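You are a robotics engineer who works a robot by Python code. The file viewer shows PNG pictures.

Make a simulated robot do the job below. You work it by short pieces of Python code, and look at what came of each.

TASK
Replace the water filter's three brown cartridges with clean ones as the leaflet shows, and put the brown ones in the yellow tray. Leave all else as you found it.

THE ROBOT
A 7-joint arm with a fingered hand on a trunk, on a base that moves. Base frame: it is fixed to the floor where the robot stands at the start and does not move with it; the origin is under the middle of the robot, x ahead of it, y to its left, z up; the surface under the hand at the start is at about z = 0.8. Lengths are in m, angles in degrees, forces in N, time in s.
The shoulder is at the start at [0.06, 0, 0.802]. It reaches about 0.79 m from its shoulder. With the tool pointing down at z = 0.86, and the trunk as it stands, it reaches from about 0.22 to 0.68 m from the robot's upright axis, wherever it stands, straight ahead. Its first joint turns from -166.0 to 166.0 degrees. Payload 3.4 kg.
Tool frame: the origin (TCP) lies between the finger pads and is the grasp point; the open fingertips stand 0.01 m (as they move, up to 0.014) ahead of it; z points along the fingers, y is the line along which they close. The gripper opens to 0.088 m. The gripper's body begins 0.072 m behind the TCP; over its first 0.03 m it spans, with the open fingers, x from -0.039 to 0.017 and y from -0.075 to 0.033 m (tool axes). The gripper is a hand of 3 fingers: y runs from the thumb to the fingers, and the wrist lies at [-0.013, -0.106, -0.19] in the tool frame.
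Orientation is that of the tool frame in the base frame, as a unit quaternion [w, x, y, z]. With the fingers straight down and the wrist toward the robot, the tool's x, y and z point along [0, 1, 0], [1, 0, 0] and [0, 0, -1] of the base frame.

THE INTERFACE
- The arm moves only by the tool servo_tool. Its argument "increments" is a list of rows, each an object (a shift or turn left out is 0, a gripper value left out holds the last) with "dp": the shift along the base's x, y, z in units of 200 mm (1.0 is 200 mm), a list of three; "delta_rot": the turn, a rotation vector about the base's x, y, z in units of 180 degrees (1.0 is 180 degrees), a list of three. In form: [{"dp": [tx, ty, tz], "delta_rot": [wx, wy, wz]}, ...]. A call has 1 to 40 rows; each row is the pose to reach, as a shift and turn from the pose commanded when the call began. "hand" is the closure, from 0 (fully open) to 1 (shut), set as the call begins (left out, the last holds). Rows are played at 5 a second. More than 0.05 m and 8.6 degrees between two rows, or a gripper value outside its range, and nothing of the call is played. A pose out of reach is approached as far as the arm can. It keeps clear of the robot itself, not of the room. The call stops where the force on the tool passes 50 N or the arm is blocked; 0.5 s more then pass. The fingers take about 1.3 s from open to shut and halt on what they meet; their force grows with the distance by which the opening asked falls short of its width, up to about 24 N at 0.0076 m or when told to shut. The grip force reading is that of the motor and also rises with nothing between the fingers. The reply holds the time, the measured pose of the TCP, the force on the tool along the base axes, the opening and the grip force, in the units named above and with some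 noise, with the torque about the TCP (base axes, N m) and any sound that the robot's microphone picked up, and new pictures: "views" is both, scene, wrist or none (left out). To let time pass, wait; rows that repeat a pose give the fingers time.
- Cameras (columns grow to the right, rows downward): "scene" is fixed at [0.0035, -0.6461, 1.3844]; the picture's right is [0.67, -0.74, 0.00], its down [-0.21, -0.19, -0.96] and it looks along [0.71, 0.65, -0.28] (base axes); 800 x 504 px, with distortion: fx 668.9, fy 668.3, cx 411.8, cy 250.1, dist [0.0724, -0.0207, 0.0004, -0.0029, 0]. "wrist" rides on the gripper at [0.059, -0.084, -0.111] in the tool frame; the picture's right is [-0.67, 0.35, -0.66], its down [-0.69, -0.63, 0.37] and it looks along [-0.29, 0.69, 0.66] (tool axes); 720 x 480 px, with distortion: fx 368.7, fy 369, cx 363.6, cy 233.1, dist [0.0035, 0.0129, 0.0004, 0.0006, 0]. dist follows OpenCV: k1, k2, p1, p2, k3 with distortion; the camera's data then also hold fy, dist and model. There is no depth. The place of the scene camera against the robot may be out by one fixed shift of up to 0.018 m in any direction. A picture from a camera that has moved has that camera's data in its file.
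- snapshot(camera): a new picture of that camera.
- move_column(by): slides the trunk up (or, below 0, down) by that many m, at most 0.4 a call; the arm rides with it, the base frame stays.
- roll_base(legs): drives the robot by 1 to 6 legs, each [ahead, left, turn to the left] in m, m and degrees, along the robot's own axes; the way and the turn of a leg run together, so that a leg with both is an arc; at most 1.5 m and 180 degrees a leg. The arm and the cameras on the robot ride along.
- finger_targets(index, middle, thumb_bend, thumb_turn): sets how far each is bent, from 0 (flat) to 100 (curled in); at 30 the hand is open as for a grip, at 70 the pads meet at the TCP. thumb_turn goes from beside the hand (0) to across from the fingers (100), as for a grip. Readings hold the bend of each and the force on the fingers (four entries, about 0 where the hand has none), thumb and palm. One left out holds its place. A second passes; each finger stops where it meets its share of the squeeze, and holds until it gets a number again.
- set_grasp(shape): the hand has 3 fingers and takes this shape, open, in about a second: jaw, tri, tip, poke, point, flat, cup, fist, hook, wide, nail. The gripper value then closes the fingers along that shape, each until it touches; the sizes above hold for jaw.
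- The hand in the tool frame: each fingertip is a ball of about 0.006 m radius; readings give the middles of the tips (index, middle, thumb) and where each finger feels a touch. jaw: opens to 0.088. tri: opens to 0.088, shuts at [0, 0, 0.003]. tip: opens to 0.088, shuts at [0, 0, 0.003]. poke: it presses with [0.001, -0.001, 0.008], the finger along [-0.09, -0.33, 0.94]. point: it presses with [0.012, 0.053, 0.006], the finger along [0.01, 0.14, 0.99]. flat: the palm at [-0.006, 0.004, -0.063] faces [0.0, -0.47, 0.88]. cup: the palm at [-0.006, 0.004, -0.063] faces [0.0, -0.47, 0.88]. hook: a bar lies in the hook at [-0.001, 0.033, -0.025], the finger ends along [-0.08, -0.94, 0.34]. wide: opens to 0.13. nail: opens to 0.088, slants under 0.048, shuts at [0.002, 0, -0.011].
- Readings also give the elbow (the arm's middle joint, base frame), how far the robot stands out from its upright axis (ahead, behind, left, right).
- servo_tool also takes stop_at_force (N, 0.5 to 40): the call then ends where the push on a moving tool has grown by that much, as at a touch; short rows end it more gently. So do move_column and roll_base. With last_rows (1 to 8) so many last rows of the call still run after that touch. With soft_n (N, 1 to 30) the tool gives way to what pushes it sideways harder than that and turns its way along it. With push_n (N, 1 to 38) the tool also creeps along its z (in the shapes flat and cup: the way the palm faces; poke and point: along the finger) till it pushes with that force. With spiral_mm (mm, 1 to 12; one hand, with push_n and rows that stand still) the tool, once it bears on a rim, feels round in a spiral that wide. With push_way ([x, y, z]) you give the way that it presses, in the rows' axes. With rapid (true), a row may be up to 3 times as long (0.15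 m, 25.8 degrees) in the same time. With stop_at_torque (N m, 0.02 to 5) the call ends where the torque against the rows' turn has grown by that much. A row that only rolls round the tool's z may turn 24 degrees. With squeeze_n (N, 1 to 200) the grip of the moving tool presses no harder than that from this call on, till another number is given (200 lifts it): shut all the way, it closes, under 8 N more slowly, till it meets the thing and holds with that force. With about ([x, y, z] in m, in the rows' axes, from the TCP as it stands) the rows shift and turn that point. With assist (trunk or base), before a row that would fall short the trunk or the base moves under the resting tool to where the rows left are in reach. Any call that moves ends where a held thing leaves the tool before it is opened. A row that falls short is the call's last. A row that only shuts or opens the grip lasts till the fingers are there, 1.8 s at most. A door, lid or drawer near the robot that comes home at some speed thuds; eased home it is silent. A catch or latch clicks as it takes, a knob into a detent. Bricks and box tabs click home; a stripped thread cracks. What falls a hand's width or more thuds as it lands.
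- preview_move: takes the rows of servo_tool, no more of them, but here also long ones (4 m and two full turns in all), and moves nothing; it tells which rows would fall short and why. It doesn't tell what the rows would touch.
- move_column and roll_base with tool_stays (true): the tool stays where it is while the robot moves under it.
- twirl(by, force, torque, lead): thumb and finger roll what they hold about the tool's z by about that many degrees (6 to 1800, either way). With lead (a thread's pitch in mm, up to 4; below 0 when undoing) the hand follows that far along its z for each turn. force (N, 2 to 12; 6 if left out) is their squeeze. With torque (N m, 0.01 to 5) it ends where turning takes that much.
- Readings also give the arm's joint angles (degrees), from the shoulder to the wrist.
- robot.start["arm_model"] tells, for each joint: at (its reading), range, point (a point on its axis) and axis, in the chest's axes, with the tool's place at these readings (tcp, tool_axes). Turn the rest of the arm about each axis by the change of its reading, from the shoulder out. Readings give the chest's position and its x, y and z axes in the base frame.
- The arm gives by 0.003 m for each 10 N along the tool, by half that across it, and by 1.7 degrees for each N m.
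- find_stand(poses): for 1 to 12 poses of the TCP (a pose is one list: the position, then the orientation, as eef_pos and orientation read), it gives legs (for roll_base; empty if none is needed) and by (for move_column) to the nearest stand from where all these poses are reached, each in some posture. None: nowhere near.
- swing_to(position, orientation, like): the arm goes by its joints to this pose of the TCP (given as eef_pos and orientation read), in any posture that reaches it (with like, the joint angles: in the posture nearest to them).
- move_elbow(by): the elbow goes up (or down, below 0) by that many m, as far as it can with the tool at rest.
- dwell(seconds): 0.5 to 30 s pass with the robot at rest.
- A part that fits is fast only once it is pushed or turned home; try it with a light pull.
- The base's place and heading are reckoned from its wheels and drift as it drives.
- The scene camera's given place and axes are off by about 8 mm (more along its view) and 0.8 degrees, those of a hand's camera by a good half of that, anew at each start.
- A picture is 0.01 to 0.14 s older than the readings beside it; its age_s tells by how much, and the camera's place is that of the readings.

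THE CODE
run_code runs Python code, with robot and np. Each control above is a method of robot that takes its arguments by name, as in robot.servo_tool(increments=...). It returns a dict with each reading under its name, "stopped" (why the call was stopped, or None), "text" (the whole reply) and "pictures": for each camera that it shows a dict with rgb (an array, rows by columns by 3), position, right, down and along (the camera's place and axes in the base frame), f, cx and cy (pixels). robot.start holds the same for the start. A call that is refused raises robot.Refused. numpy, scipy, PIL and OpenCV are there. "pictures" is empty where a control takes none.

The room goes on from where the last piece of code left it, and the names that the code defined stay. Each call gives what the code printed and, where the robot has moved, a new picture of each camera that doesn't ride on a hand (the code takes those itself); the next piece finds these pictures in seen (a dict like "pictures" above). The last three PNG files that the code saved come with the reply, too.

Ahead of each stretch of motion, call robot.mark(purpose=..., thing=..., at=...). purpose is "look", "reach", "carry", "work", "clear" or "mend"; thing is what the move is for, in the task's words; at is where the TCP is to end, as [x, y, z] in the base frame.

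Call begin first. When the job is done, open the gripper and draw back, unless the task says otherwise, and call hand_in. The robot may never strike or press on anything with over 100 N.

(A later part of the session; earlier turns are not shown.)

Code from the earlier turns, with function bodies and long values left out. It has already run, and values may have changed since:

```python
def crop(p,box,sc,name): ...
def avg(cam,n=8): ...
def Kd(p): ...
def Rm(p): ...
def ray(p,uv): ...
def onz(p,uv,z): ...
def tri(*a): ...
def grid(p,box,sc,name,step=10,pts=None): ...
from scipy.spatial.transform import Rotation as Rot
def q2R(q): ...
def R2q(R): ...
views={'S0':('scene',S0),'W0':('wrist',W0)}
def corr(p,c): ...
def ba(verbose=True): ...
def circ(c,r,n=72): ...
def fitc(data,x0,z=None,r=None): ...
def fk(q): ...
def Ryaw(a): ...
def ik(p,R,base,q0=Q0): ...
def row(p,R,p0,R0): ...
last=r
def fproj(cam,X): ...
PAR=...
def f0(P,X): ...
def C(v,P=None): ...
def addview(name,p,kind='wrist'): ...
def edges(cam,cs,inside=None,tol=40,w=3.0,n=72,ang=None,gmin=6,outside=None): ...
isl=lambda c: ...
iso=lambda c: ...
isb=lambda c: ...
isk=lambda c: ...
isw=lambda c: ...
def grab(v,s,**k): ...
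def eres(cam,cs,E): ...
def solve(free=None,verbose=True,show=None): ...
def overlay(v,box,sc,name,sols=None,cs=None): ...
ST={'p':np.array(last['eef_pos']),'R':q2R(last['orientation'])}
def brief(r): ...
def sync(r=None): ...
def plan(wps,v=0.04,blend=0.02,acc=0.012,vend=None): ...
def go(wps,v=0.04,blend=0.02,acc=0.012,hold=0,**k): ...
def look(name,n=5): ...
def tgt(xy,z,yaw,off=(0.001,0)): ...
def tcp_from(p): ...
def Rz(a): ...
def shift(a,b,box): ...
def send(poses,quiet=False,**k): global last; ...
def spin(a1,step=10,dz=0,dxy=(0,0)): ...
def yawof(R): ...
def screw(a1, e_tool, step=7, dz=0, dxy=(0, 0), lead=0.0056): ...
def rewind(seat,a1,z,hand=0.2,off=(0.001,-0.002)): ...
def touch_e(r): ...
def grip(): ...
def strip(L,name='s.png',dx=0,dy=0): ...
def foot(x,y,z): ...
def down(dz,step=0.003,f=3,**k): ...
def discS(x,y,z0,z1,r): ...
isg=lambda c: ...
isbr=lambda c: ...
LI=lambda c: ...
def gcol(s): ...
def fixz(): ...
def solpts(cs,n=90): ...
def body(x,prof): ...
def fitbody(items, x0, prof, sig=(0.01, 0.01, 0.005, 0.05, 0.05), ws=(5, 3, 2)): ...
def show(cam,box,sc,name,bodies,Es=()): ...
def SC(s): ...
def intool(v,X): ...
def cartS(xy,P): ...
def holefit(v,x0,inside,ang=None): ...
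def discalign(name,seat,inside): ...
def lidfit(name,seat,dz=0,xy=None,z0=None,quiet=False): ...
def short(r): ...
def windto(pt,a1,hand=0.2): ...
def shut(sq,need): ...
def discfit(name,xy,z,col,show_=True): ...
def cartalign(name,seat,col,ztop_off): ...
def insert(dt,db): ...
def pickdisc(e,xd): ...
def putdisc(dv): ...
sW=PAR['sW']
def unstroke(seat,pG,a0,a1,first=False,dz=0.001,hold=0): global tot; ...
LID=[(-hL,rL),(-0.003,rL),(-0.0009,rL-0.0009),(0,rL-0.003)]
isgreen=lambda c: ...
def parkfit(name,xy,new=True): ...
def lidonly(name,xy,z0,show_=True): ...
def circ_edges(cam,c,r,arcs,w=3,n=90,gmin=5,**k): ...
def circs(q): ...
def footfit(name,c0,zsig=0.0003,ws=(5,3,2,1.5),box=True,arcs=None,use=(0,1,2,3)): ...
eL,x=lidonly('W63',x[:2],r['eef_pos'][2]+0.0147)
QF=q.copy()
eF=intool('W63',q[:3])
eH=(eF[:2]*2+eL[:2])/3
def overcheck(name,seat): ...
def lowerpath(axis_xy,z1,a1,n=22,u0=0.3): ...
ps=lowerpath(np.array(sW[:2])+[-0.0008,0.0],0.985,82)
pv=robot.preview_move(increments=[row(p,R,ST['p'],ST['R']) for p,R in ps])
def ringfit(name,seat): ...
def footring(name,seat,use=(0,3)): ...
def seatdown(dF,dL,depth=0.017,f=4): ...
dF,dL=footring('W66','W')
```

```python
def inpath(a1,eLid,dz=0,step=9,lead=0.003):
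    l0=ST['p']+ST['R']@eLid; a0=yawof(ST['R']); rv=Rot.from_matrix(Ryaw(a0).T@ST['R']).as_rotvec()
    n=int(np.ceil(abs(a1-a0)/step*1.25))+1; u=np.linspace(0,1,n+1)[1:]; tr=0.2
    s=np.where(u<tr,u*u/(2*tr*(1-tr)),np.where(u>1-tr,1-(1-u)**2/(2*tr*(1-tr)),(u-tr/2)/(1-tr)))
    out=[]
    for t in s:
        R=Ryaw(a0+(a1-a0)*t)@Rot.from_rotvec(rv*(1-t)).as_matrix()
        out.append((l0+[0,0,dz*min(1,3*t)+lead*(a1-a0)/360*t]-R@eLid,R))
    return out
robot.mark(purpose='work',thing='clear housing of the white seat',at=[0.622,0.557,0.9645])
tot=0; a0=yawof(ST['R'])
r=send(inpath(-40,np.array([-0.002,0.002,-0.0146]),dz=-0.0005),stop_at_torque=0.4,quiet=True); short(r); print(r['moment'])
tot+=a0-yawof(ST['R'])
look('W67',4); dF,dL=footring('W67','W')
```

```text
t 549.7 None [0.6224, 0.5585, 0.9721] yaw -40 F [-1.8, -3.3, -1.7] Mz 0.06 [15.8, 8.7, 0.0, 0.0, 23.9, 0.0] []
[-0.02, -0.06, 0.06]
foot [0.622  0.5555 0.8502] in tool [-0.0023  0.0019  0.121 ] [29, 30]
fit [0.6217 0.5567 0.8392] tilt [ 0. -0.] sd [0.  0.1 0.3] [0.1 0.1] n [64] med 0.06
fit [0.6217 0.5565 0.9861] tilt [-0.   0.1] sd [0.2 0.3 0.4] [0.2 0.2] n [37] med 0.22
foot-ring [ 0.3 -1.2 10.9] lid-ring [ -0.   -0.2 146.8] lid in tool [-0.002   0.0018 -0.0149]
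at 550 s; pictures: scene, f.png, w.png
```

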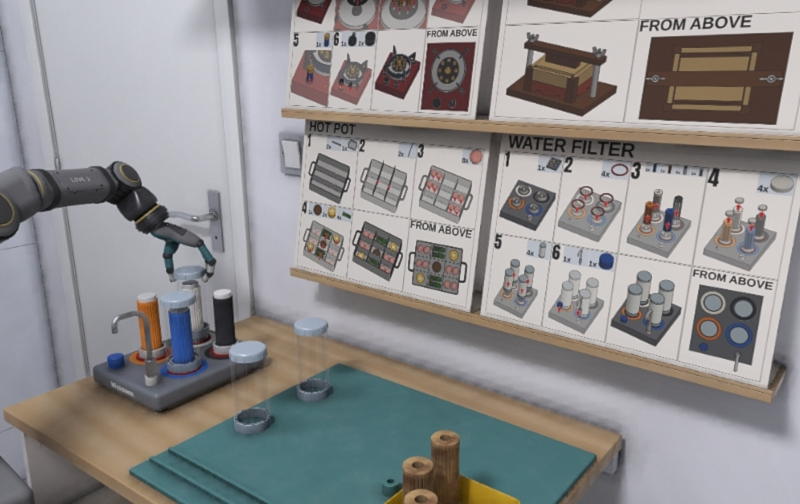

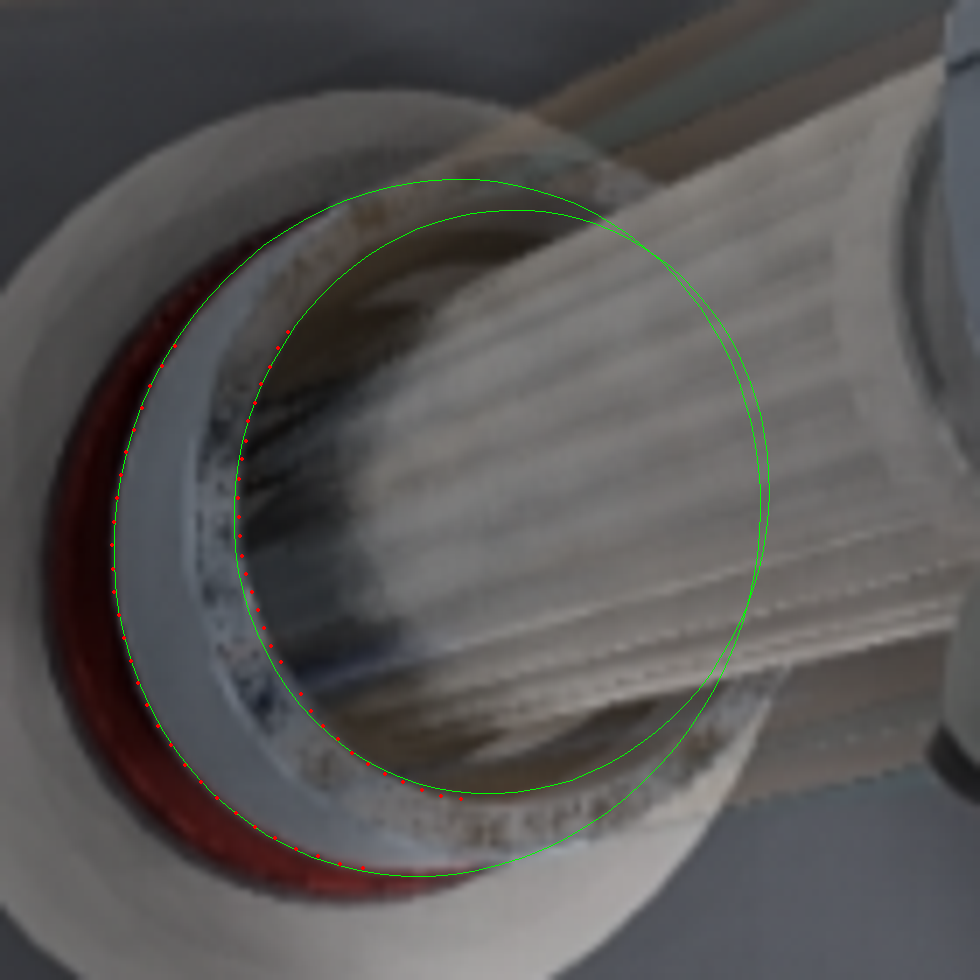

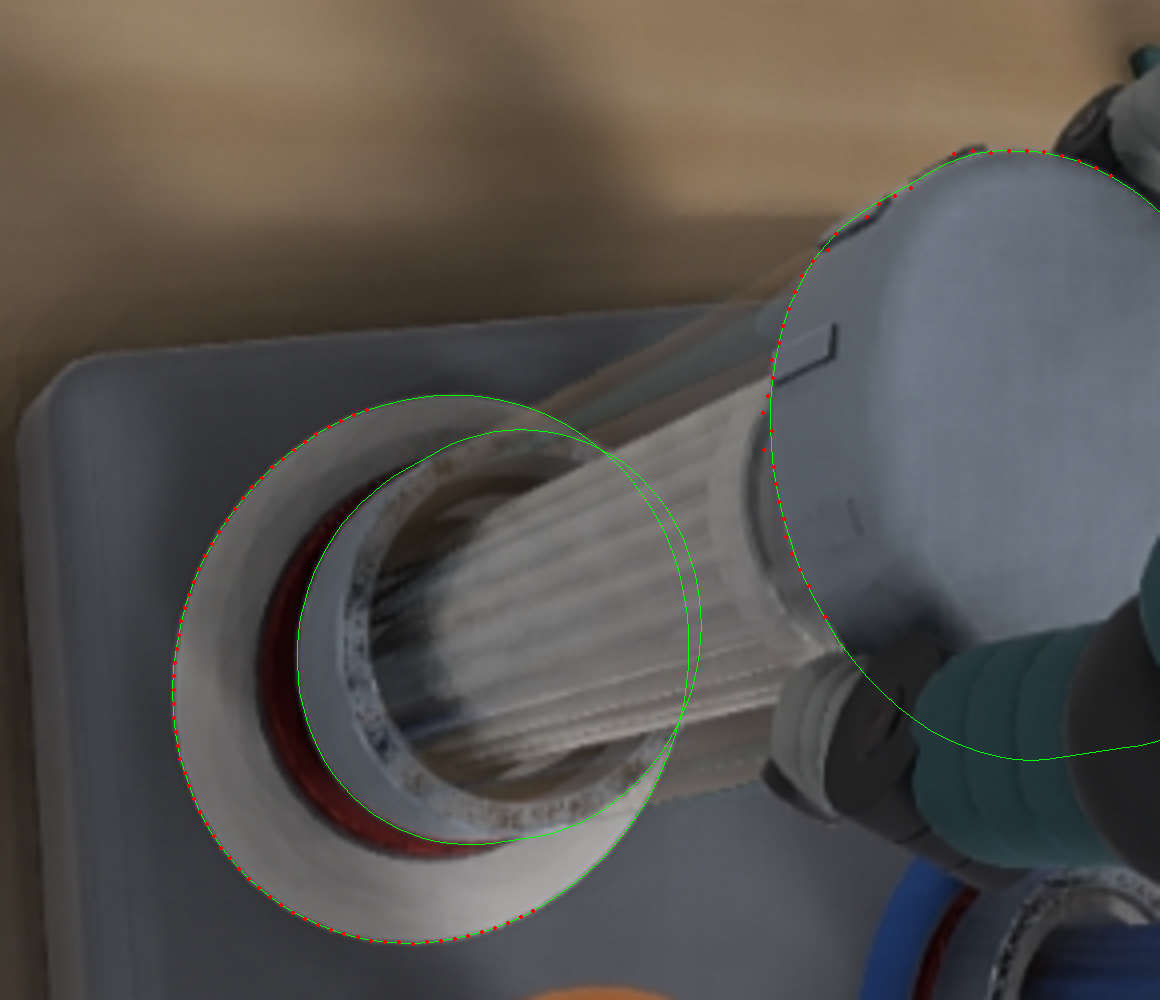

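```python
ZT=0.9875
def instroke(seat,a0,a1,step=9,tq=0.35,show_=False):
    global tot
    zl=ZT-0.003*tot/360
    windto(tgt(PAR['s'+seat],zl-0.0145,a0,(0.0012,-0.0005)),a0)
    r=shut(200,14)
    e,x=lidfit('Wx',seat,z0=zl,quiet=not show_)
    ee=np.r_[np.clip(e[:2],-0.003,0.003)*0.8,-0.0145]
    r=send(inpath(a1,ee,step=step),stop_at_torque=tq,quiet=True); short(r)
    tot+=a0-yawof(q2R(r['orientation'])); print('tot',round(tot))
    return r
for i in range(3):
    r=instroke('W',88,-40)
    if r['stopped']: break
look('W68',4); dF,dL=footring('W68','W')
```

```text
t 555.2 None [0.6214, 0.5563, 0.9704] yaw 88 F [1.0, 1.1, 0.6] Mz 0.03 [0.1, 0.0, 0.0, 0.0, 0.0, 0.0] []
   t 556.8 None [0.6214, 0.5559, 0.9701] yaw 88 F [0.01, 0.05, 0.14] Mz 0.0 [12.4, 8.6, 0.1, 0.0, 21.4, 0.0] []
fit [0.6232 0.5568 0.9869] tilt [ 0. -0.] sd [0.1 0.4 0.4] [0.3 0.3] n [44] med 0.22
lid in tool [-0.0005  0.002  -0.0159]
   t 561.1 None [0.6205, 0.5584, 0.969] yaw -40 F [1.1, -0.1, -0.5] Mz 0.06 [14.9, 9.7, 0.1, 0.0, 22.7, 0.0] []
tot 250
   t 565.2 None [0.6218, 0.5562, 0.9685] yaw 88 F [-0.7, -0.1, -0.3] Mz 0.01 [0.0, 0.0, 0.1, 0.0, 0.0, 0.0] []
   t 567.0 None [0.622, 0.5565, 0.9683] yaw 88 F [0.07, 0.46, -0.28] Mz 0.01 [15.4, 8.7, 0.0, 0.0, 22.9, 0.0] []
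fit [0.6204 0.558  0.9855] tilt [-0.   0.1] sd [0.1 0.3 0.4] [0.2 0.3] n [43] med 0.15
lid in tool [-0.0004  0.0026 -0.0172]
   t 571.1 None [0.6208, 0.5578, 0.9674] yaw -40 F [-2.9, -4.4, 0.2] Mz 0.05 [15.1, 8.9, 0.1, 0.0, 22.7, 0.1] []
tot 378
   t 575.6 None [0.6209, 0.5572, 0.9695] yaw 88 F [0.7, -1.1, 0.3] Mz 0.03 [0.1, 0.1, 0.0, 0.1, 0.0, 0.0] []
   t 577.4 None [0.6206, 0.556, 0.968] yaw 88 F [0.1, 0.69, 0.05] Mz 0.02 [15.2, 8.5, 0.0, 0.0, 22.1, 0.0] []
fit [0.6213 0.5578 0.9852] tilt [ 0. -0.] sd [0.1 0.3 0.4] [0.3 0.3] n [44] med 0.15
lid in tool [-0.0002  0.0019 -0.017 ]
   t 581.5 None [0.6202, 0.5587, 0.9684] yaw -40 F [-2.6, -3.6, 0.1] Mz 0.07 [16.2, 9.2, 0.0, 0.1, 23.4, 0.0] []
tot 505
foot [0.622  0.5551 0.8463] in tool [-0.0023  0.002   0.121 ] [29, 32]
fit [0.6216 0.5567 0.8399] tilt [ 0. -0.] sd [0.  0.1 0.4] [0.1 0.1] n [67] med 0.08
fit [0.6217 0.5566 0.9834] tilt [-0.  0.] sd [0.2 0.4 0.5] [0.2 0.2] n [35] med 0.17
foot-ring [ 0.4 -1.6  6.4] lid-ring [ 1.000e-01 -1.000e-01  1.435e+02] lid in tool [-0.0011  0.0018 -0.0161]
at 581 s; pictures: scene, f.png, w.png
```

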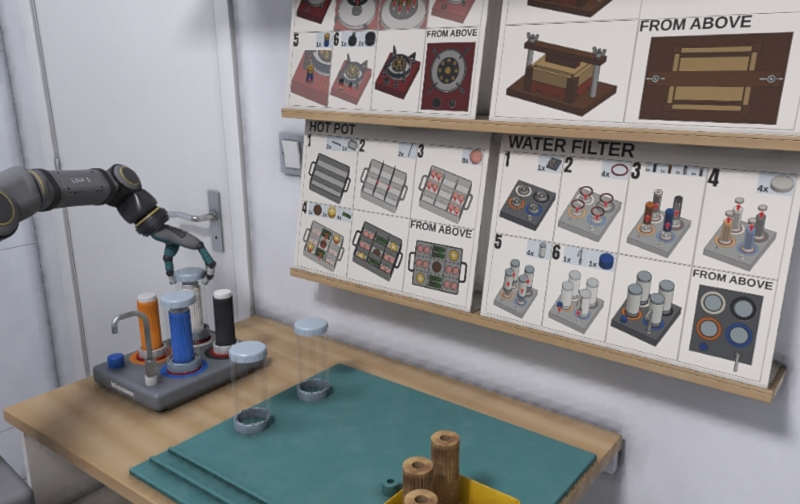

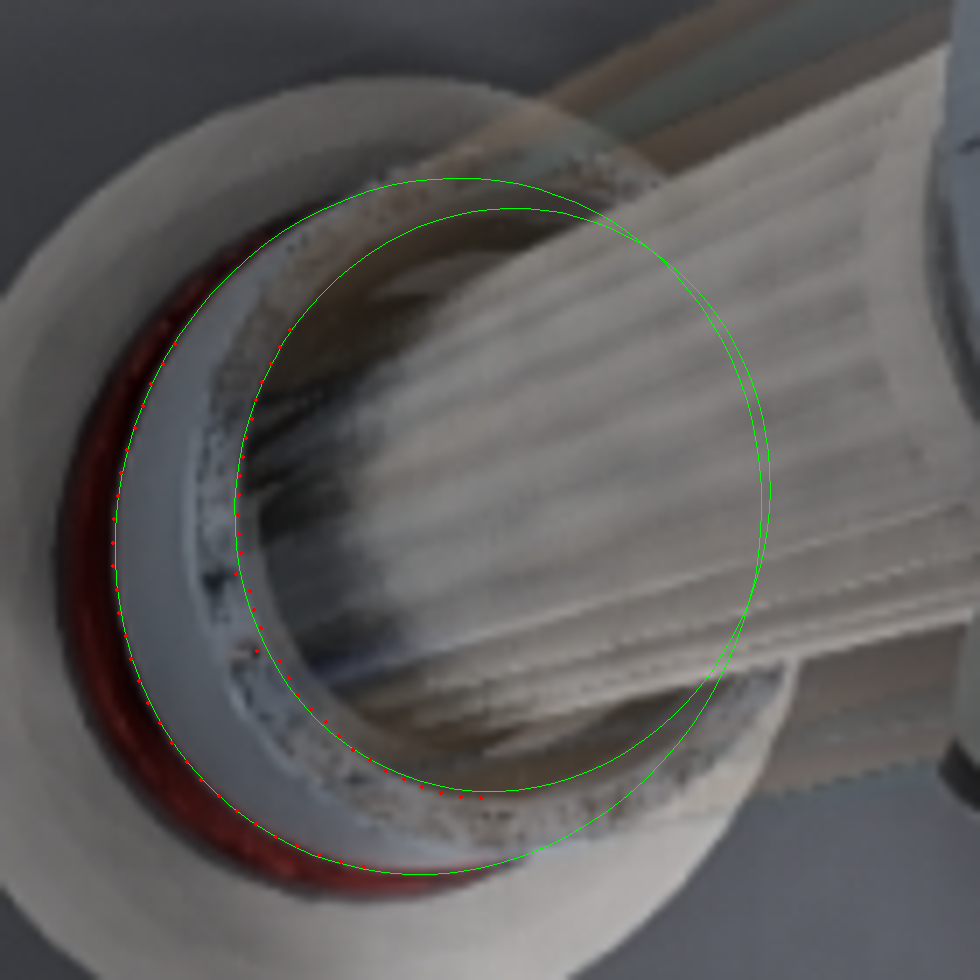

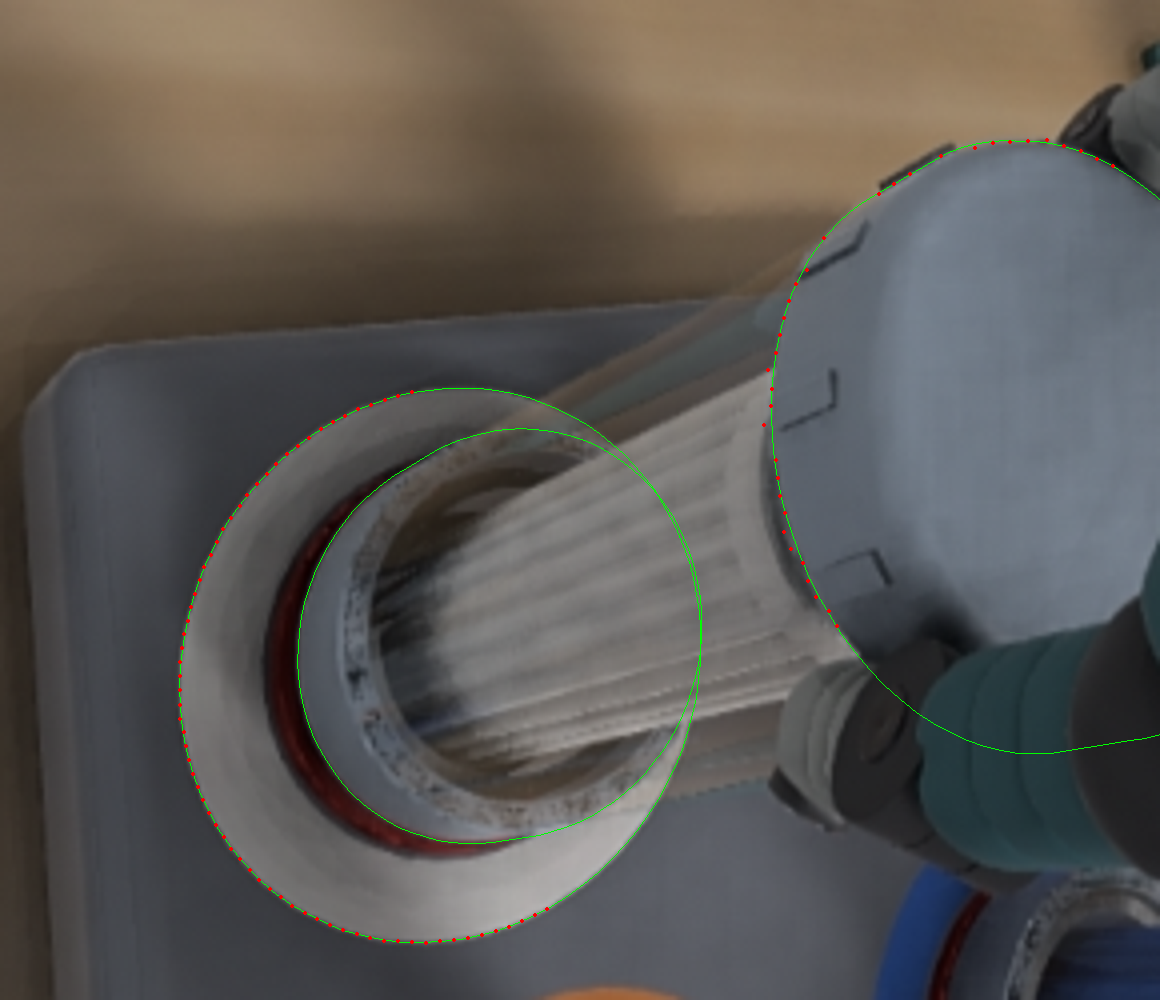

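```python
ZT=0.9885
for i in range(3):
    r=instroke('W',88,-40)
    if r['stopped']: break
look('W69',4); dF,dL=footring('W69','W')
```

```text
t 586.0 None [0.6203, 0.5567, 0.9691] yaw 88 F [0.4, 0.0, 0.3] Mz -0.02 [0.0, 0.0, 0.1, 0.0, 0.1, 0.0] []
   t 587.6 None [0.6222, 0.5557, 0.9689] yaw 88 F [0.01, -0.09, -0.27] Mz -0.06 [13.7, 7.8, 0.0, 0.0, 22.1, 0.1] []
fit [0.622  0.5575 0.9827] tilt [ 0.1 -0. ] sd [0.2 0.5 0.5] [0.3 0.3] n [44] med 0.23
lid in tool [-0.0003  0.002  -0.0149]
   t 591.8 None [0.6213, 0.5581, 0.968] yaw -40 F [-2.1, -2.6, 0.1] Mz 0.02 [15.4, 8.3, 0.1, 0.0, 22.8, 0.0] []
tot 633
   t 595.8 None [0.6225, 0.5554, 0.9671] yaw 88 F [0.3, -0.3, 0.3] Mz 0.03 [0.0, 0.0, 0.0, 0.0, 0.0, 0.0] []
   t 597.8 None [0.6227, 0.5563, 0.967] yaw 88 F [0.1, 0.49, -0.05] Mz -0.02 [15.1, 9.0, 0.0, 0.0, 23.4, 0.1] []
fit [0.6219 0.5572 0.9832] tilt [0.1 0. ] sd [0.1 0.3 0.4] [0.3 0.3] n [46] med 0.22
lid in tool [ 0.0002  0.0018 -0.0153]
   t 601.8 None [0.6213, 0.5572, 0.9663] yaw -40 F [-1.8, -3.5, 0.3] Mz 0.02 [15.4, 10.0, 0.1, 0.0, 23.7, 0.1] []
tot 761
   t 606.3 None [0.6218, 0.5565, 0.9667] yaw 88 F [-0.6, 0.6, 0.1] Mz 0.0 [0.1, 0.0, 0.0, 0.1, 0.0, 0.0] []
   t 608.2 None [0.6221, 0.5565, 0.9664] yaw 88 F [0.02, 0.55, 0.04] Mz 0.01 [15.6, 9.2, 0.0, 0.1, 23.8, 0.0] []
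fit [0.6222 0.5573 0.9819] tilt [ 0.  -0.1] sd [0.2 0.5 0.5] [0.3 0.3] n [50] med 0.27
lid in tool [ 0.0008  0.0016 -0.0162]
   t 612.2 None [0.6199, 0.5562, 0.9656] yaw -40 F [0.0, -2.0, 0.3] Mz 0.05 [15.5, 9.0, 0.0, 0.0, 23.7, 0.1] []
tot 888
foot [0.6209 0.5607 0.8439] in tool [ 0.0017 -0.0003  0.121 ] [29, 22]
fit [0.6215 0.5583 0.8395] tilt [-0. -0.] sd [0.  0.1 0.4] [0.1 0.1] n [64] med 0.08
fit [0.6213 0.5579 0.9802] tilt [-0.1  0. ] sd [0.3 0.4 0.6] [0.2 0.2] n [32] med 0.25
foot-ring [-0.6  2.4  4.4] lid-ring [-1.000e-01 -4.000e-01  1.406e+02] lid in tool [ 0.0003  0.002  -0.0153]
at 612 s; pictures: scene, f.png, w.png
```

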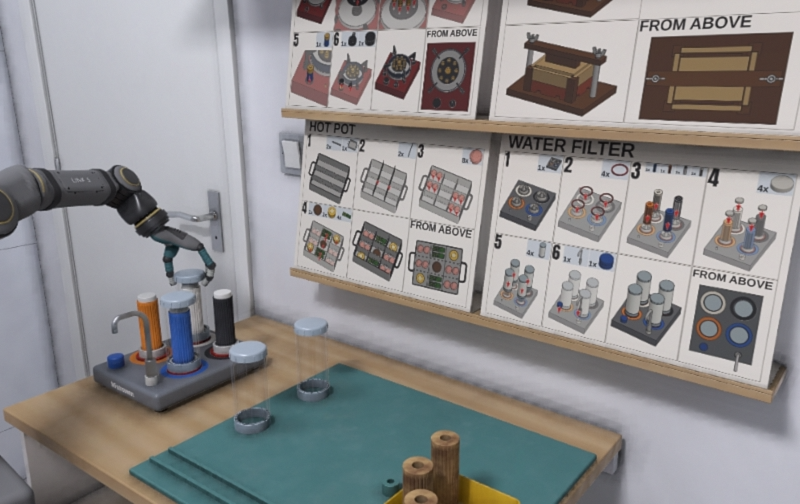

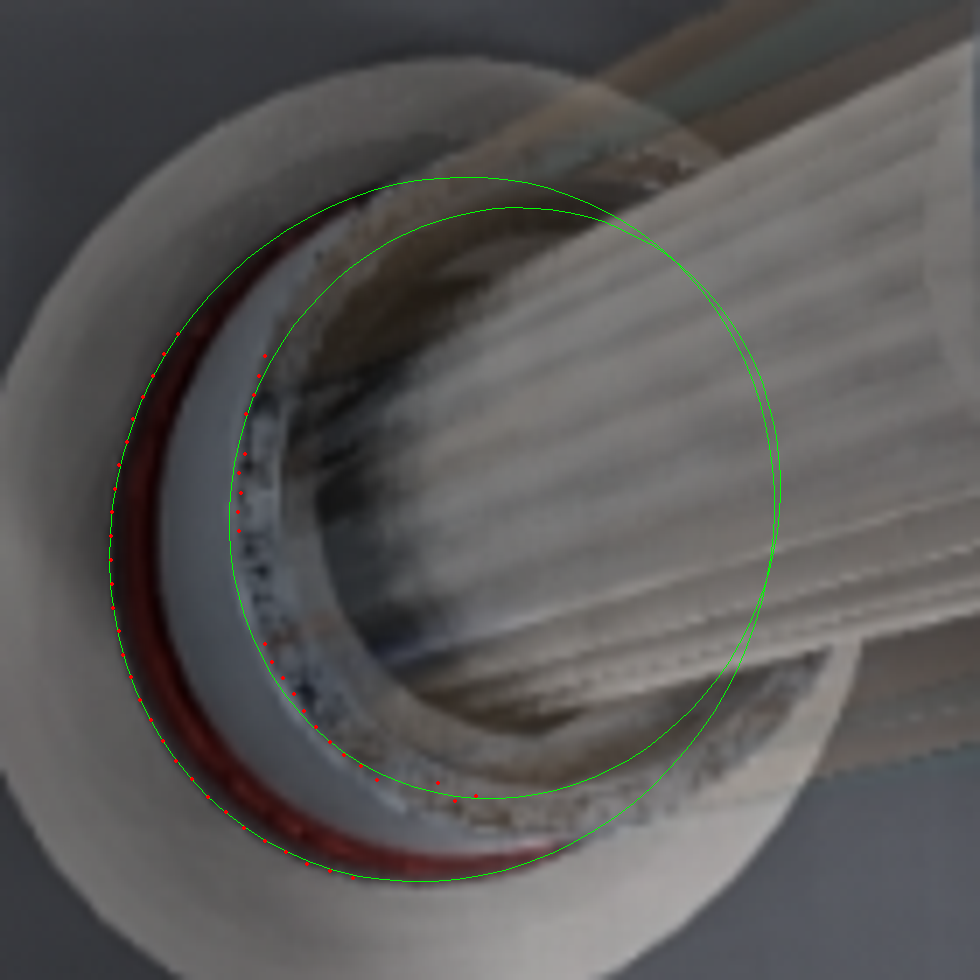

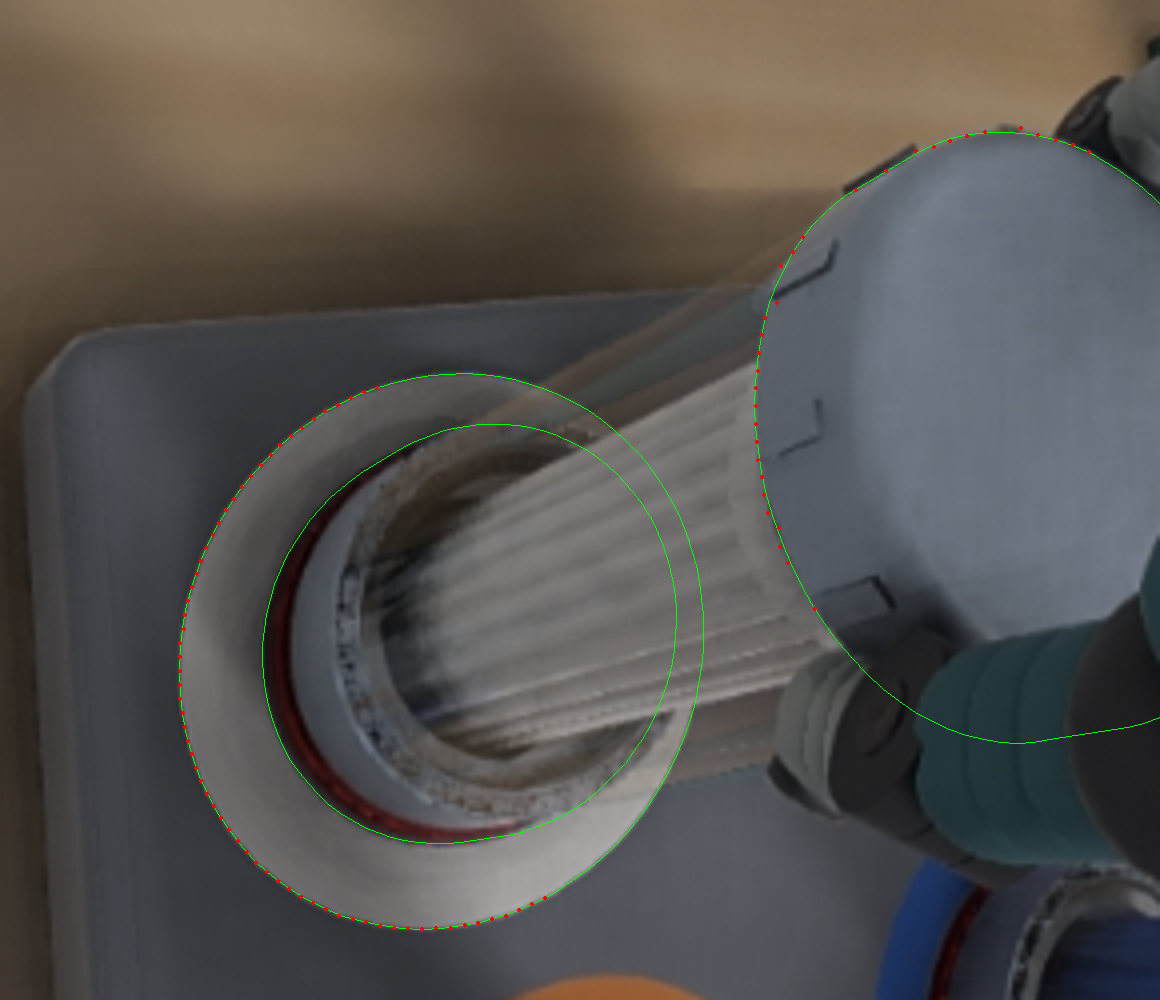

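```python
r=instroke('W',88,-40,step=6,tq=0.35); print(r['moment'])
if not r['stopped']:
    r=instroke('W',88,-40,step=4.5,tq=0.35); print(r['moment'])
print(r['text'])
look('W70',4); dF,dL=footring('W70','W')
```

```text
t 616.3 None [0.6218, 0.5564, 0.9653] yaw 88 F [-0.5, 0.2, -0.4] Mz -0.01 [0.1, 0.1, 0.0, 0.1, 0.1, 0.1] []
   t 618.1 None [0.6215, 0.5568, 0.9654] yaw 88 F [-0.35, 0.68, 0.0] Mz 0.01 [14.6, 9.0, 0.0, 0.0, 22.3, 0.0] []
fit [0.6219 0.5587 0.9801] tilt [ 0.  -0.1] sd [0.2 0.4 0.4] [0.3 0.3] n [49] med 0.24
lid in tool [ 0.0001  0.0015 -0.0151]
   t 623.9 None [0.6205, 0.5574, 0.9641] yaw -40 F [-0.6, -1.8, -0.2] Mz 0.06 [15.0, 9.9, 0.1, 0.1, 21.9, 0.0] []
tot 1016
[0.0, 0.02, 0.06]
   t 628.1 None [0.6214, 0.5563, 0.9642] yaw 88 F [-0.1, -0.2, -0.6] Mz 0.0 [0.1, 0.0, 0.0, 0.0, 0.0, 0.0] []
   t 629.7 None [0.6215, 0.5566, 0.9644] yaw 88 F [0.15, 0.62, 0.06] Mz 0.0 [15.4, 7.7, 0.1, 0.0, 22.3, 0.1] []
fit [0.622  0.5579 0.9788] tilt [ 0.1 -0.1] sd [0.1 0.3 0.4] [0.3 0.3] n [49] med 0.16
lid in tool [-0.0002  0.0018 -0.0148]
   t 635.6 stopped in row 27: the torque grew by the amount asked; the commanded pose is now the measured one [0.62, 0.5584, 0.9635] yaw -7 F [0.1, -1.8, 0.3] Mz 0.42 [16.5, 7.7, 0.0, 0.0, 24.7, 0.1] []
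tot 1111
[-0.02, -0.05, 0.42]
time_s: 635.6
eef_pos: [0.62, 0.5584, 0.9635]
orientation: [0.004, 0.747, 0.665, 0.004]
ft_force: [0.1, -1.8, 0.3]
moment: [-0.02, -0.05, 0.42]
gripper_width: 0.0423
gripper_force: 24.1
shape: jaw
bend: [48.0, 48.0, 60.0, 100.0]
finger forces: [16.5, 7.7, 0.0, 0.0, 24.7, 0.1]
fingertips: [[0.0069, 0.0298, 0.0022], [-0.0088, 0.0302, 0.0035], [-0.0025, -0.0301, 0.0026]]
touch: [[0.0067, 0.0268, 0.0022], [-0.0088, 0.0268, 0.003], [-0.003, -0.0262, 0.0008]]
joint angles: [-45.7, 39.9, -20.8, 71.7, -15.4, 41.6, 49.3]
elbow: [0.2412, 0.4173, 1.2227]
joints allow a turn about the tool's z of: [40.0, -100.0]
trunk travel left (down, up): [-0.517, 0.073]
robot x, y, heading: [0.0392, 0.2912, 0.5]
stands out: [0.64, 0.252, 0.354, 0.246]
chest position: [0.0399, 0.289, 1.0437]
chest axes: [[0.9999, 0.0129, 0.0], [-0.0129, 0.9999, -0.0007], [-0.0001, 0.0007, 1.0]]
stopped in row 27: the torque grew by the amount asked; the commanded pose is now the measured one
foot [0.6199 0.5578 0.8419] in tool [-0.0006 -0.0016  0.121 ] [28, 27]
fit [0.6215 0.5566 0.8391] tilt [ 0. -0.] sd [0.1 0.1 0.2] [0.1 0.1] n [70] med 0.08
fit [0.622  0.5565 0.9774] tilt [0. 0.] sd [0.2 0.1 0.3] [0.2 0.2] n [36] med 0.11
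foot-ring [-1.6  1.2  2.7] lid-ring [ 5.000e-01 -1.000e-01  1.383e+02] lid in tool [-0.0016  0.0019 -0.0145]
at 636 s; pictures: scene, f.png, w.png
```

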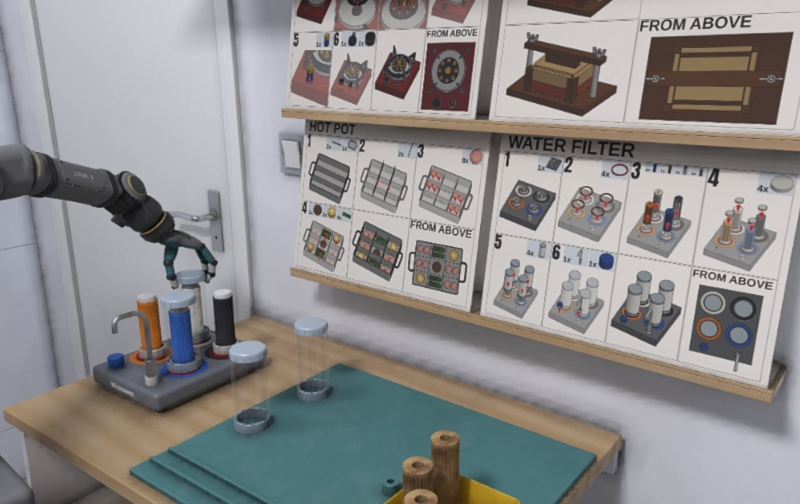

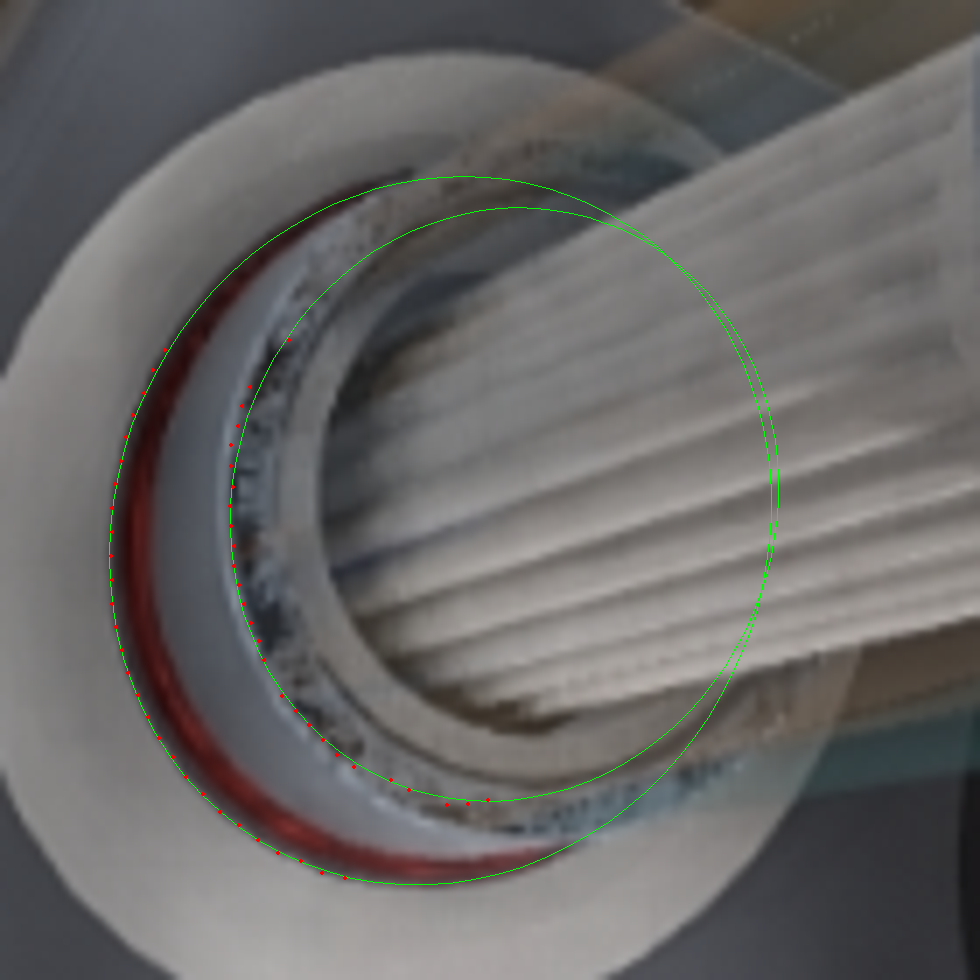

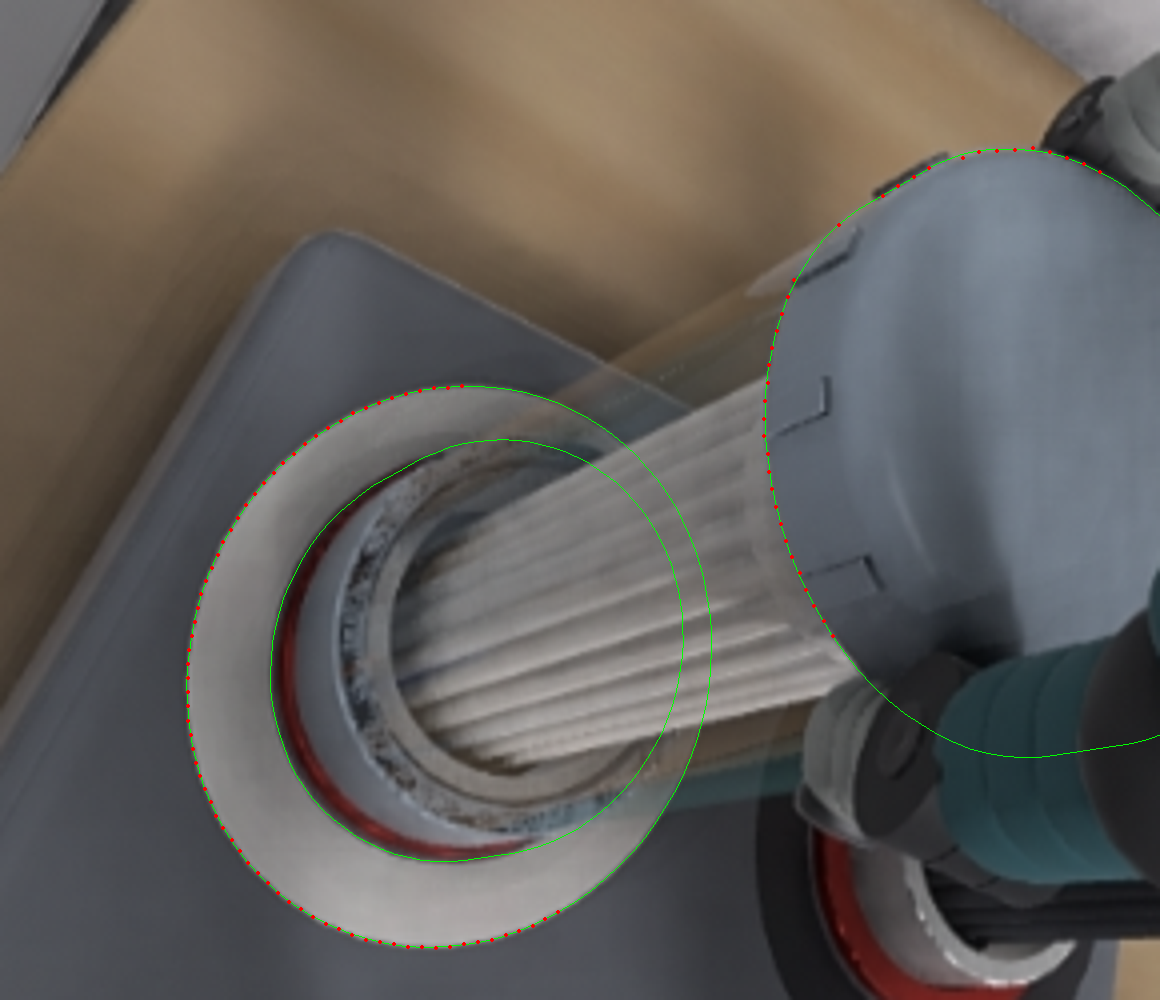

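```python
sync(r); ST['R']=Ryaw(yawof(ST['R']))
robot.mark(purpose='clear',thing='clear housing of the white seat',at=[0.62,0.556,1.02])
r=send([(ST['p'],ST['R'])]*2,hand=0.2,quiet=True); short(r)
p0=ST['p'].copy()
pT=tgt((0.675,0.25),0.970,10,(0.0015,0.0))
robot.mark(purpose='reach',thing='clear housing of the black seat',at=[0.675,0.251,0.93])
r=go([(p0+[0,0,0.04],None,0.02),(p0+[0.002,-0.015,0.062],-6,0.035),(np.r_[pT[:2]+[-0.004,0.025],1.012],9,0.045),(pT+[0,0,0.015],10,0.025),(pT,10,0.02)],blend=0.02,hold=1,quiet=True); short(r)
e,x=lidonly('W71',(0.675,0.25),0.945)
```

```text
t 637.2 None [0.6202, 0.5585, 0.9643] yaw -7 F [0.2, -0.81, -0.43] Mz 0.0 [0.0, 0.0, 0.1, 0.0, 0.1, 0.0] []
   t 640.2 None [0.6745, 0.2529, 0.9707] yaw 9 F [0.9, -0.1, -0.7] Mz 0.03 [0.1, 0.1, 0.0, 0.1, 0.0, 0.0] []
fit [0.6727 0.2456 0.945 ] tilt [1.2 0. ] sd [0.2 0.1 0.5] [0.7 0.2] n [58] med 0.26
lid in tool [-0.0068 -0.0026  0.0249]
at 640 s; pictures: scene, w.png
```

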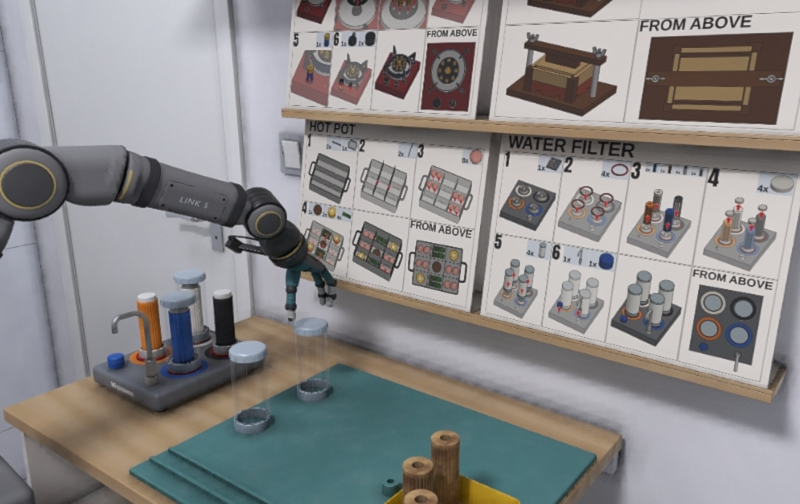

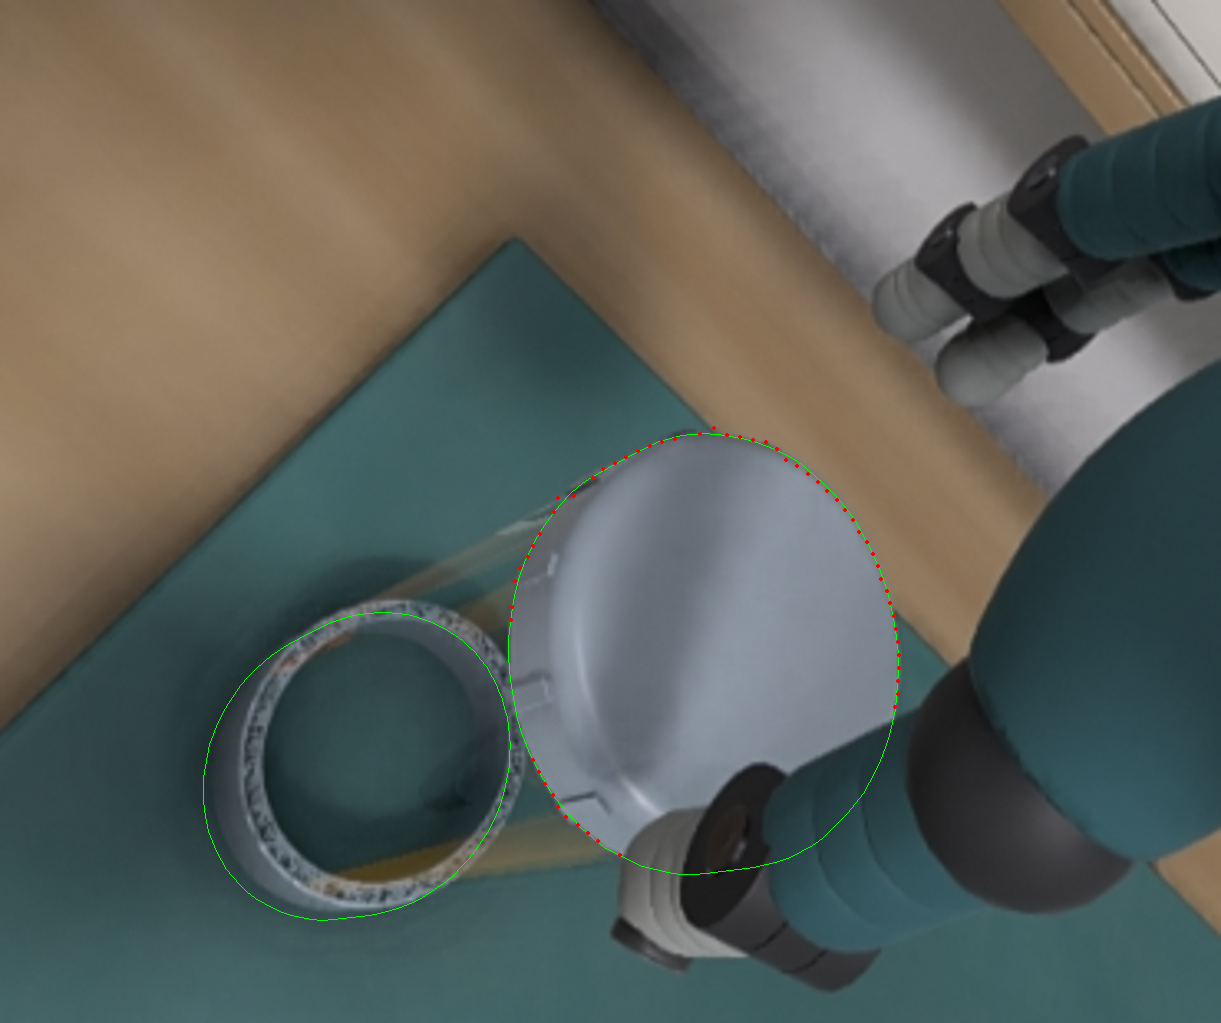

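```python
EG=np.array([-0.0015,0.0012,-0.0145])
def griphouse(e,x,n1,n2):
    pG=ST['p']+ST['R']@(e-EG); pG[2]=0.931
    r=go([(np.r_[pG[:2],0.958],None),(pG,None)],v=0.018,blend=0.008,quiet=True); short(r)
    e,x=lidonly(n1,x[:2],0.945,False)
    d=e-EG; assert np.abs(d).max()<0.005, d
    d=np.where(np.abs(d)>0.001,d*0.7,0); pG=ST['p']+ST['R']@d
    r=send([(pG,ST['R'])]*2,hand=1.0,squeeze_n=200,quiet=True)
    if sum(r['finger forces'][:2])<14: r=send([(pG,ST['R'])]*2,quiet=True)
    short(r); print(r['touch'],r['gripper_width'])
    return x
x=griphouse(e,x,'W72','W73')
robot.mark(purpose='carry',thing='clear housing of the black seat',at=[0.634,0.461,0.974])
r=go([(ST['p']+[0,0,0.03],None)],v=0.012,quiet=True); short(r)
eL,x=lidonly('W73',x[:2],r['eef_pos'][2]+0.0147)
eF,cF=footfit('W73',x[:3]-[0,0,0.1356],zsig=0.00005)
```

```text
t 641.3 None [0.6708, 0.247, 0.9314] yaw 9 F [0.4, -0.3, -0.7] Mz 0.01 [0.0, 0.0, 0.0, 0.0, 0.1, 0.0] []
fit [0.6732 0.2461 0.9442] tilt [ 0. -0.] sd [0.2 0.1 0.3] [0.2 0.2] n [41] med 0.17
lid in tool [-0.0014  0.0021 -0.0133]
   t 643.1 None [0.6707, 0.2466, 0.9302] yaw 9 F [-0.1, -0.5, 0.4] Mz 0.0 [14.0, 7.7, 0.0, 0.0, 21.5, 0.1] []
[[0.0038, 0.0273, 0.003], [-0.0103, 0.0271, 0.0032], [-0.0003, -0.0273, 0.0021]] 0.0476
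   t 644.2 None [0.6718, 0.2454, 0.962] yaw 9 F [0.1, -0.2, -0.8] Mz 0.02 [14.8, 9.1, 0.0, 0.0, 24.0, 0.0] []
fit [0.6746 0.2432 0.9745] tilt [ 0.  -1.6] sd [0.4 0.1 0.4] [0.2 0.6] n [33] med 0.14
lid in tool [-0.0031  0.0022 -0.0143]
foot [0.6747 0.2462 0.8389] in tool [-0.0004  0.0015  0.1213] [22, 37, 24, 32]
at 644 s; pictures: scene, w.png, f.png
```

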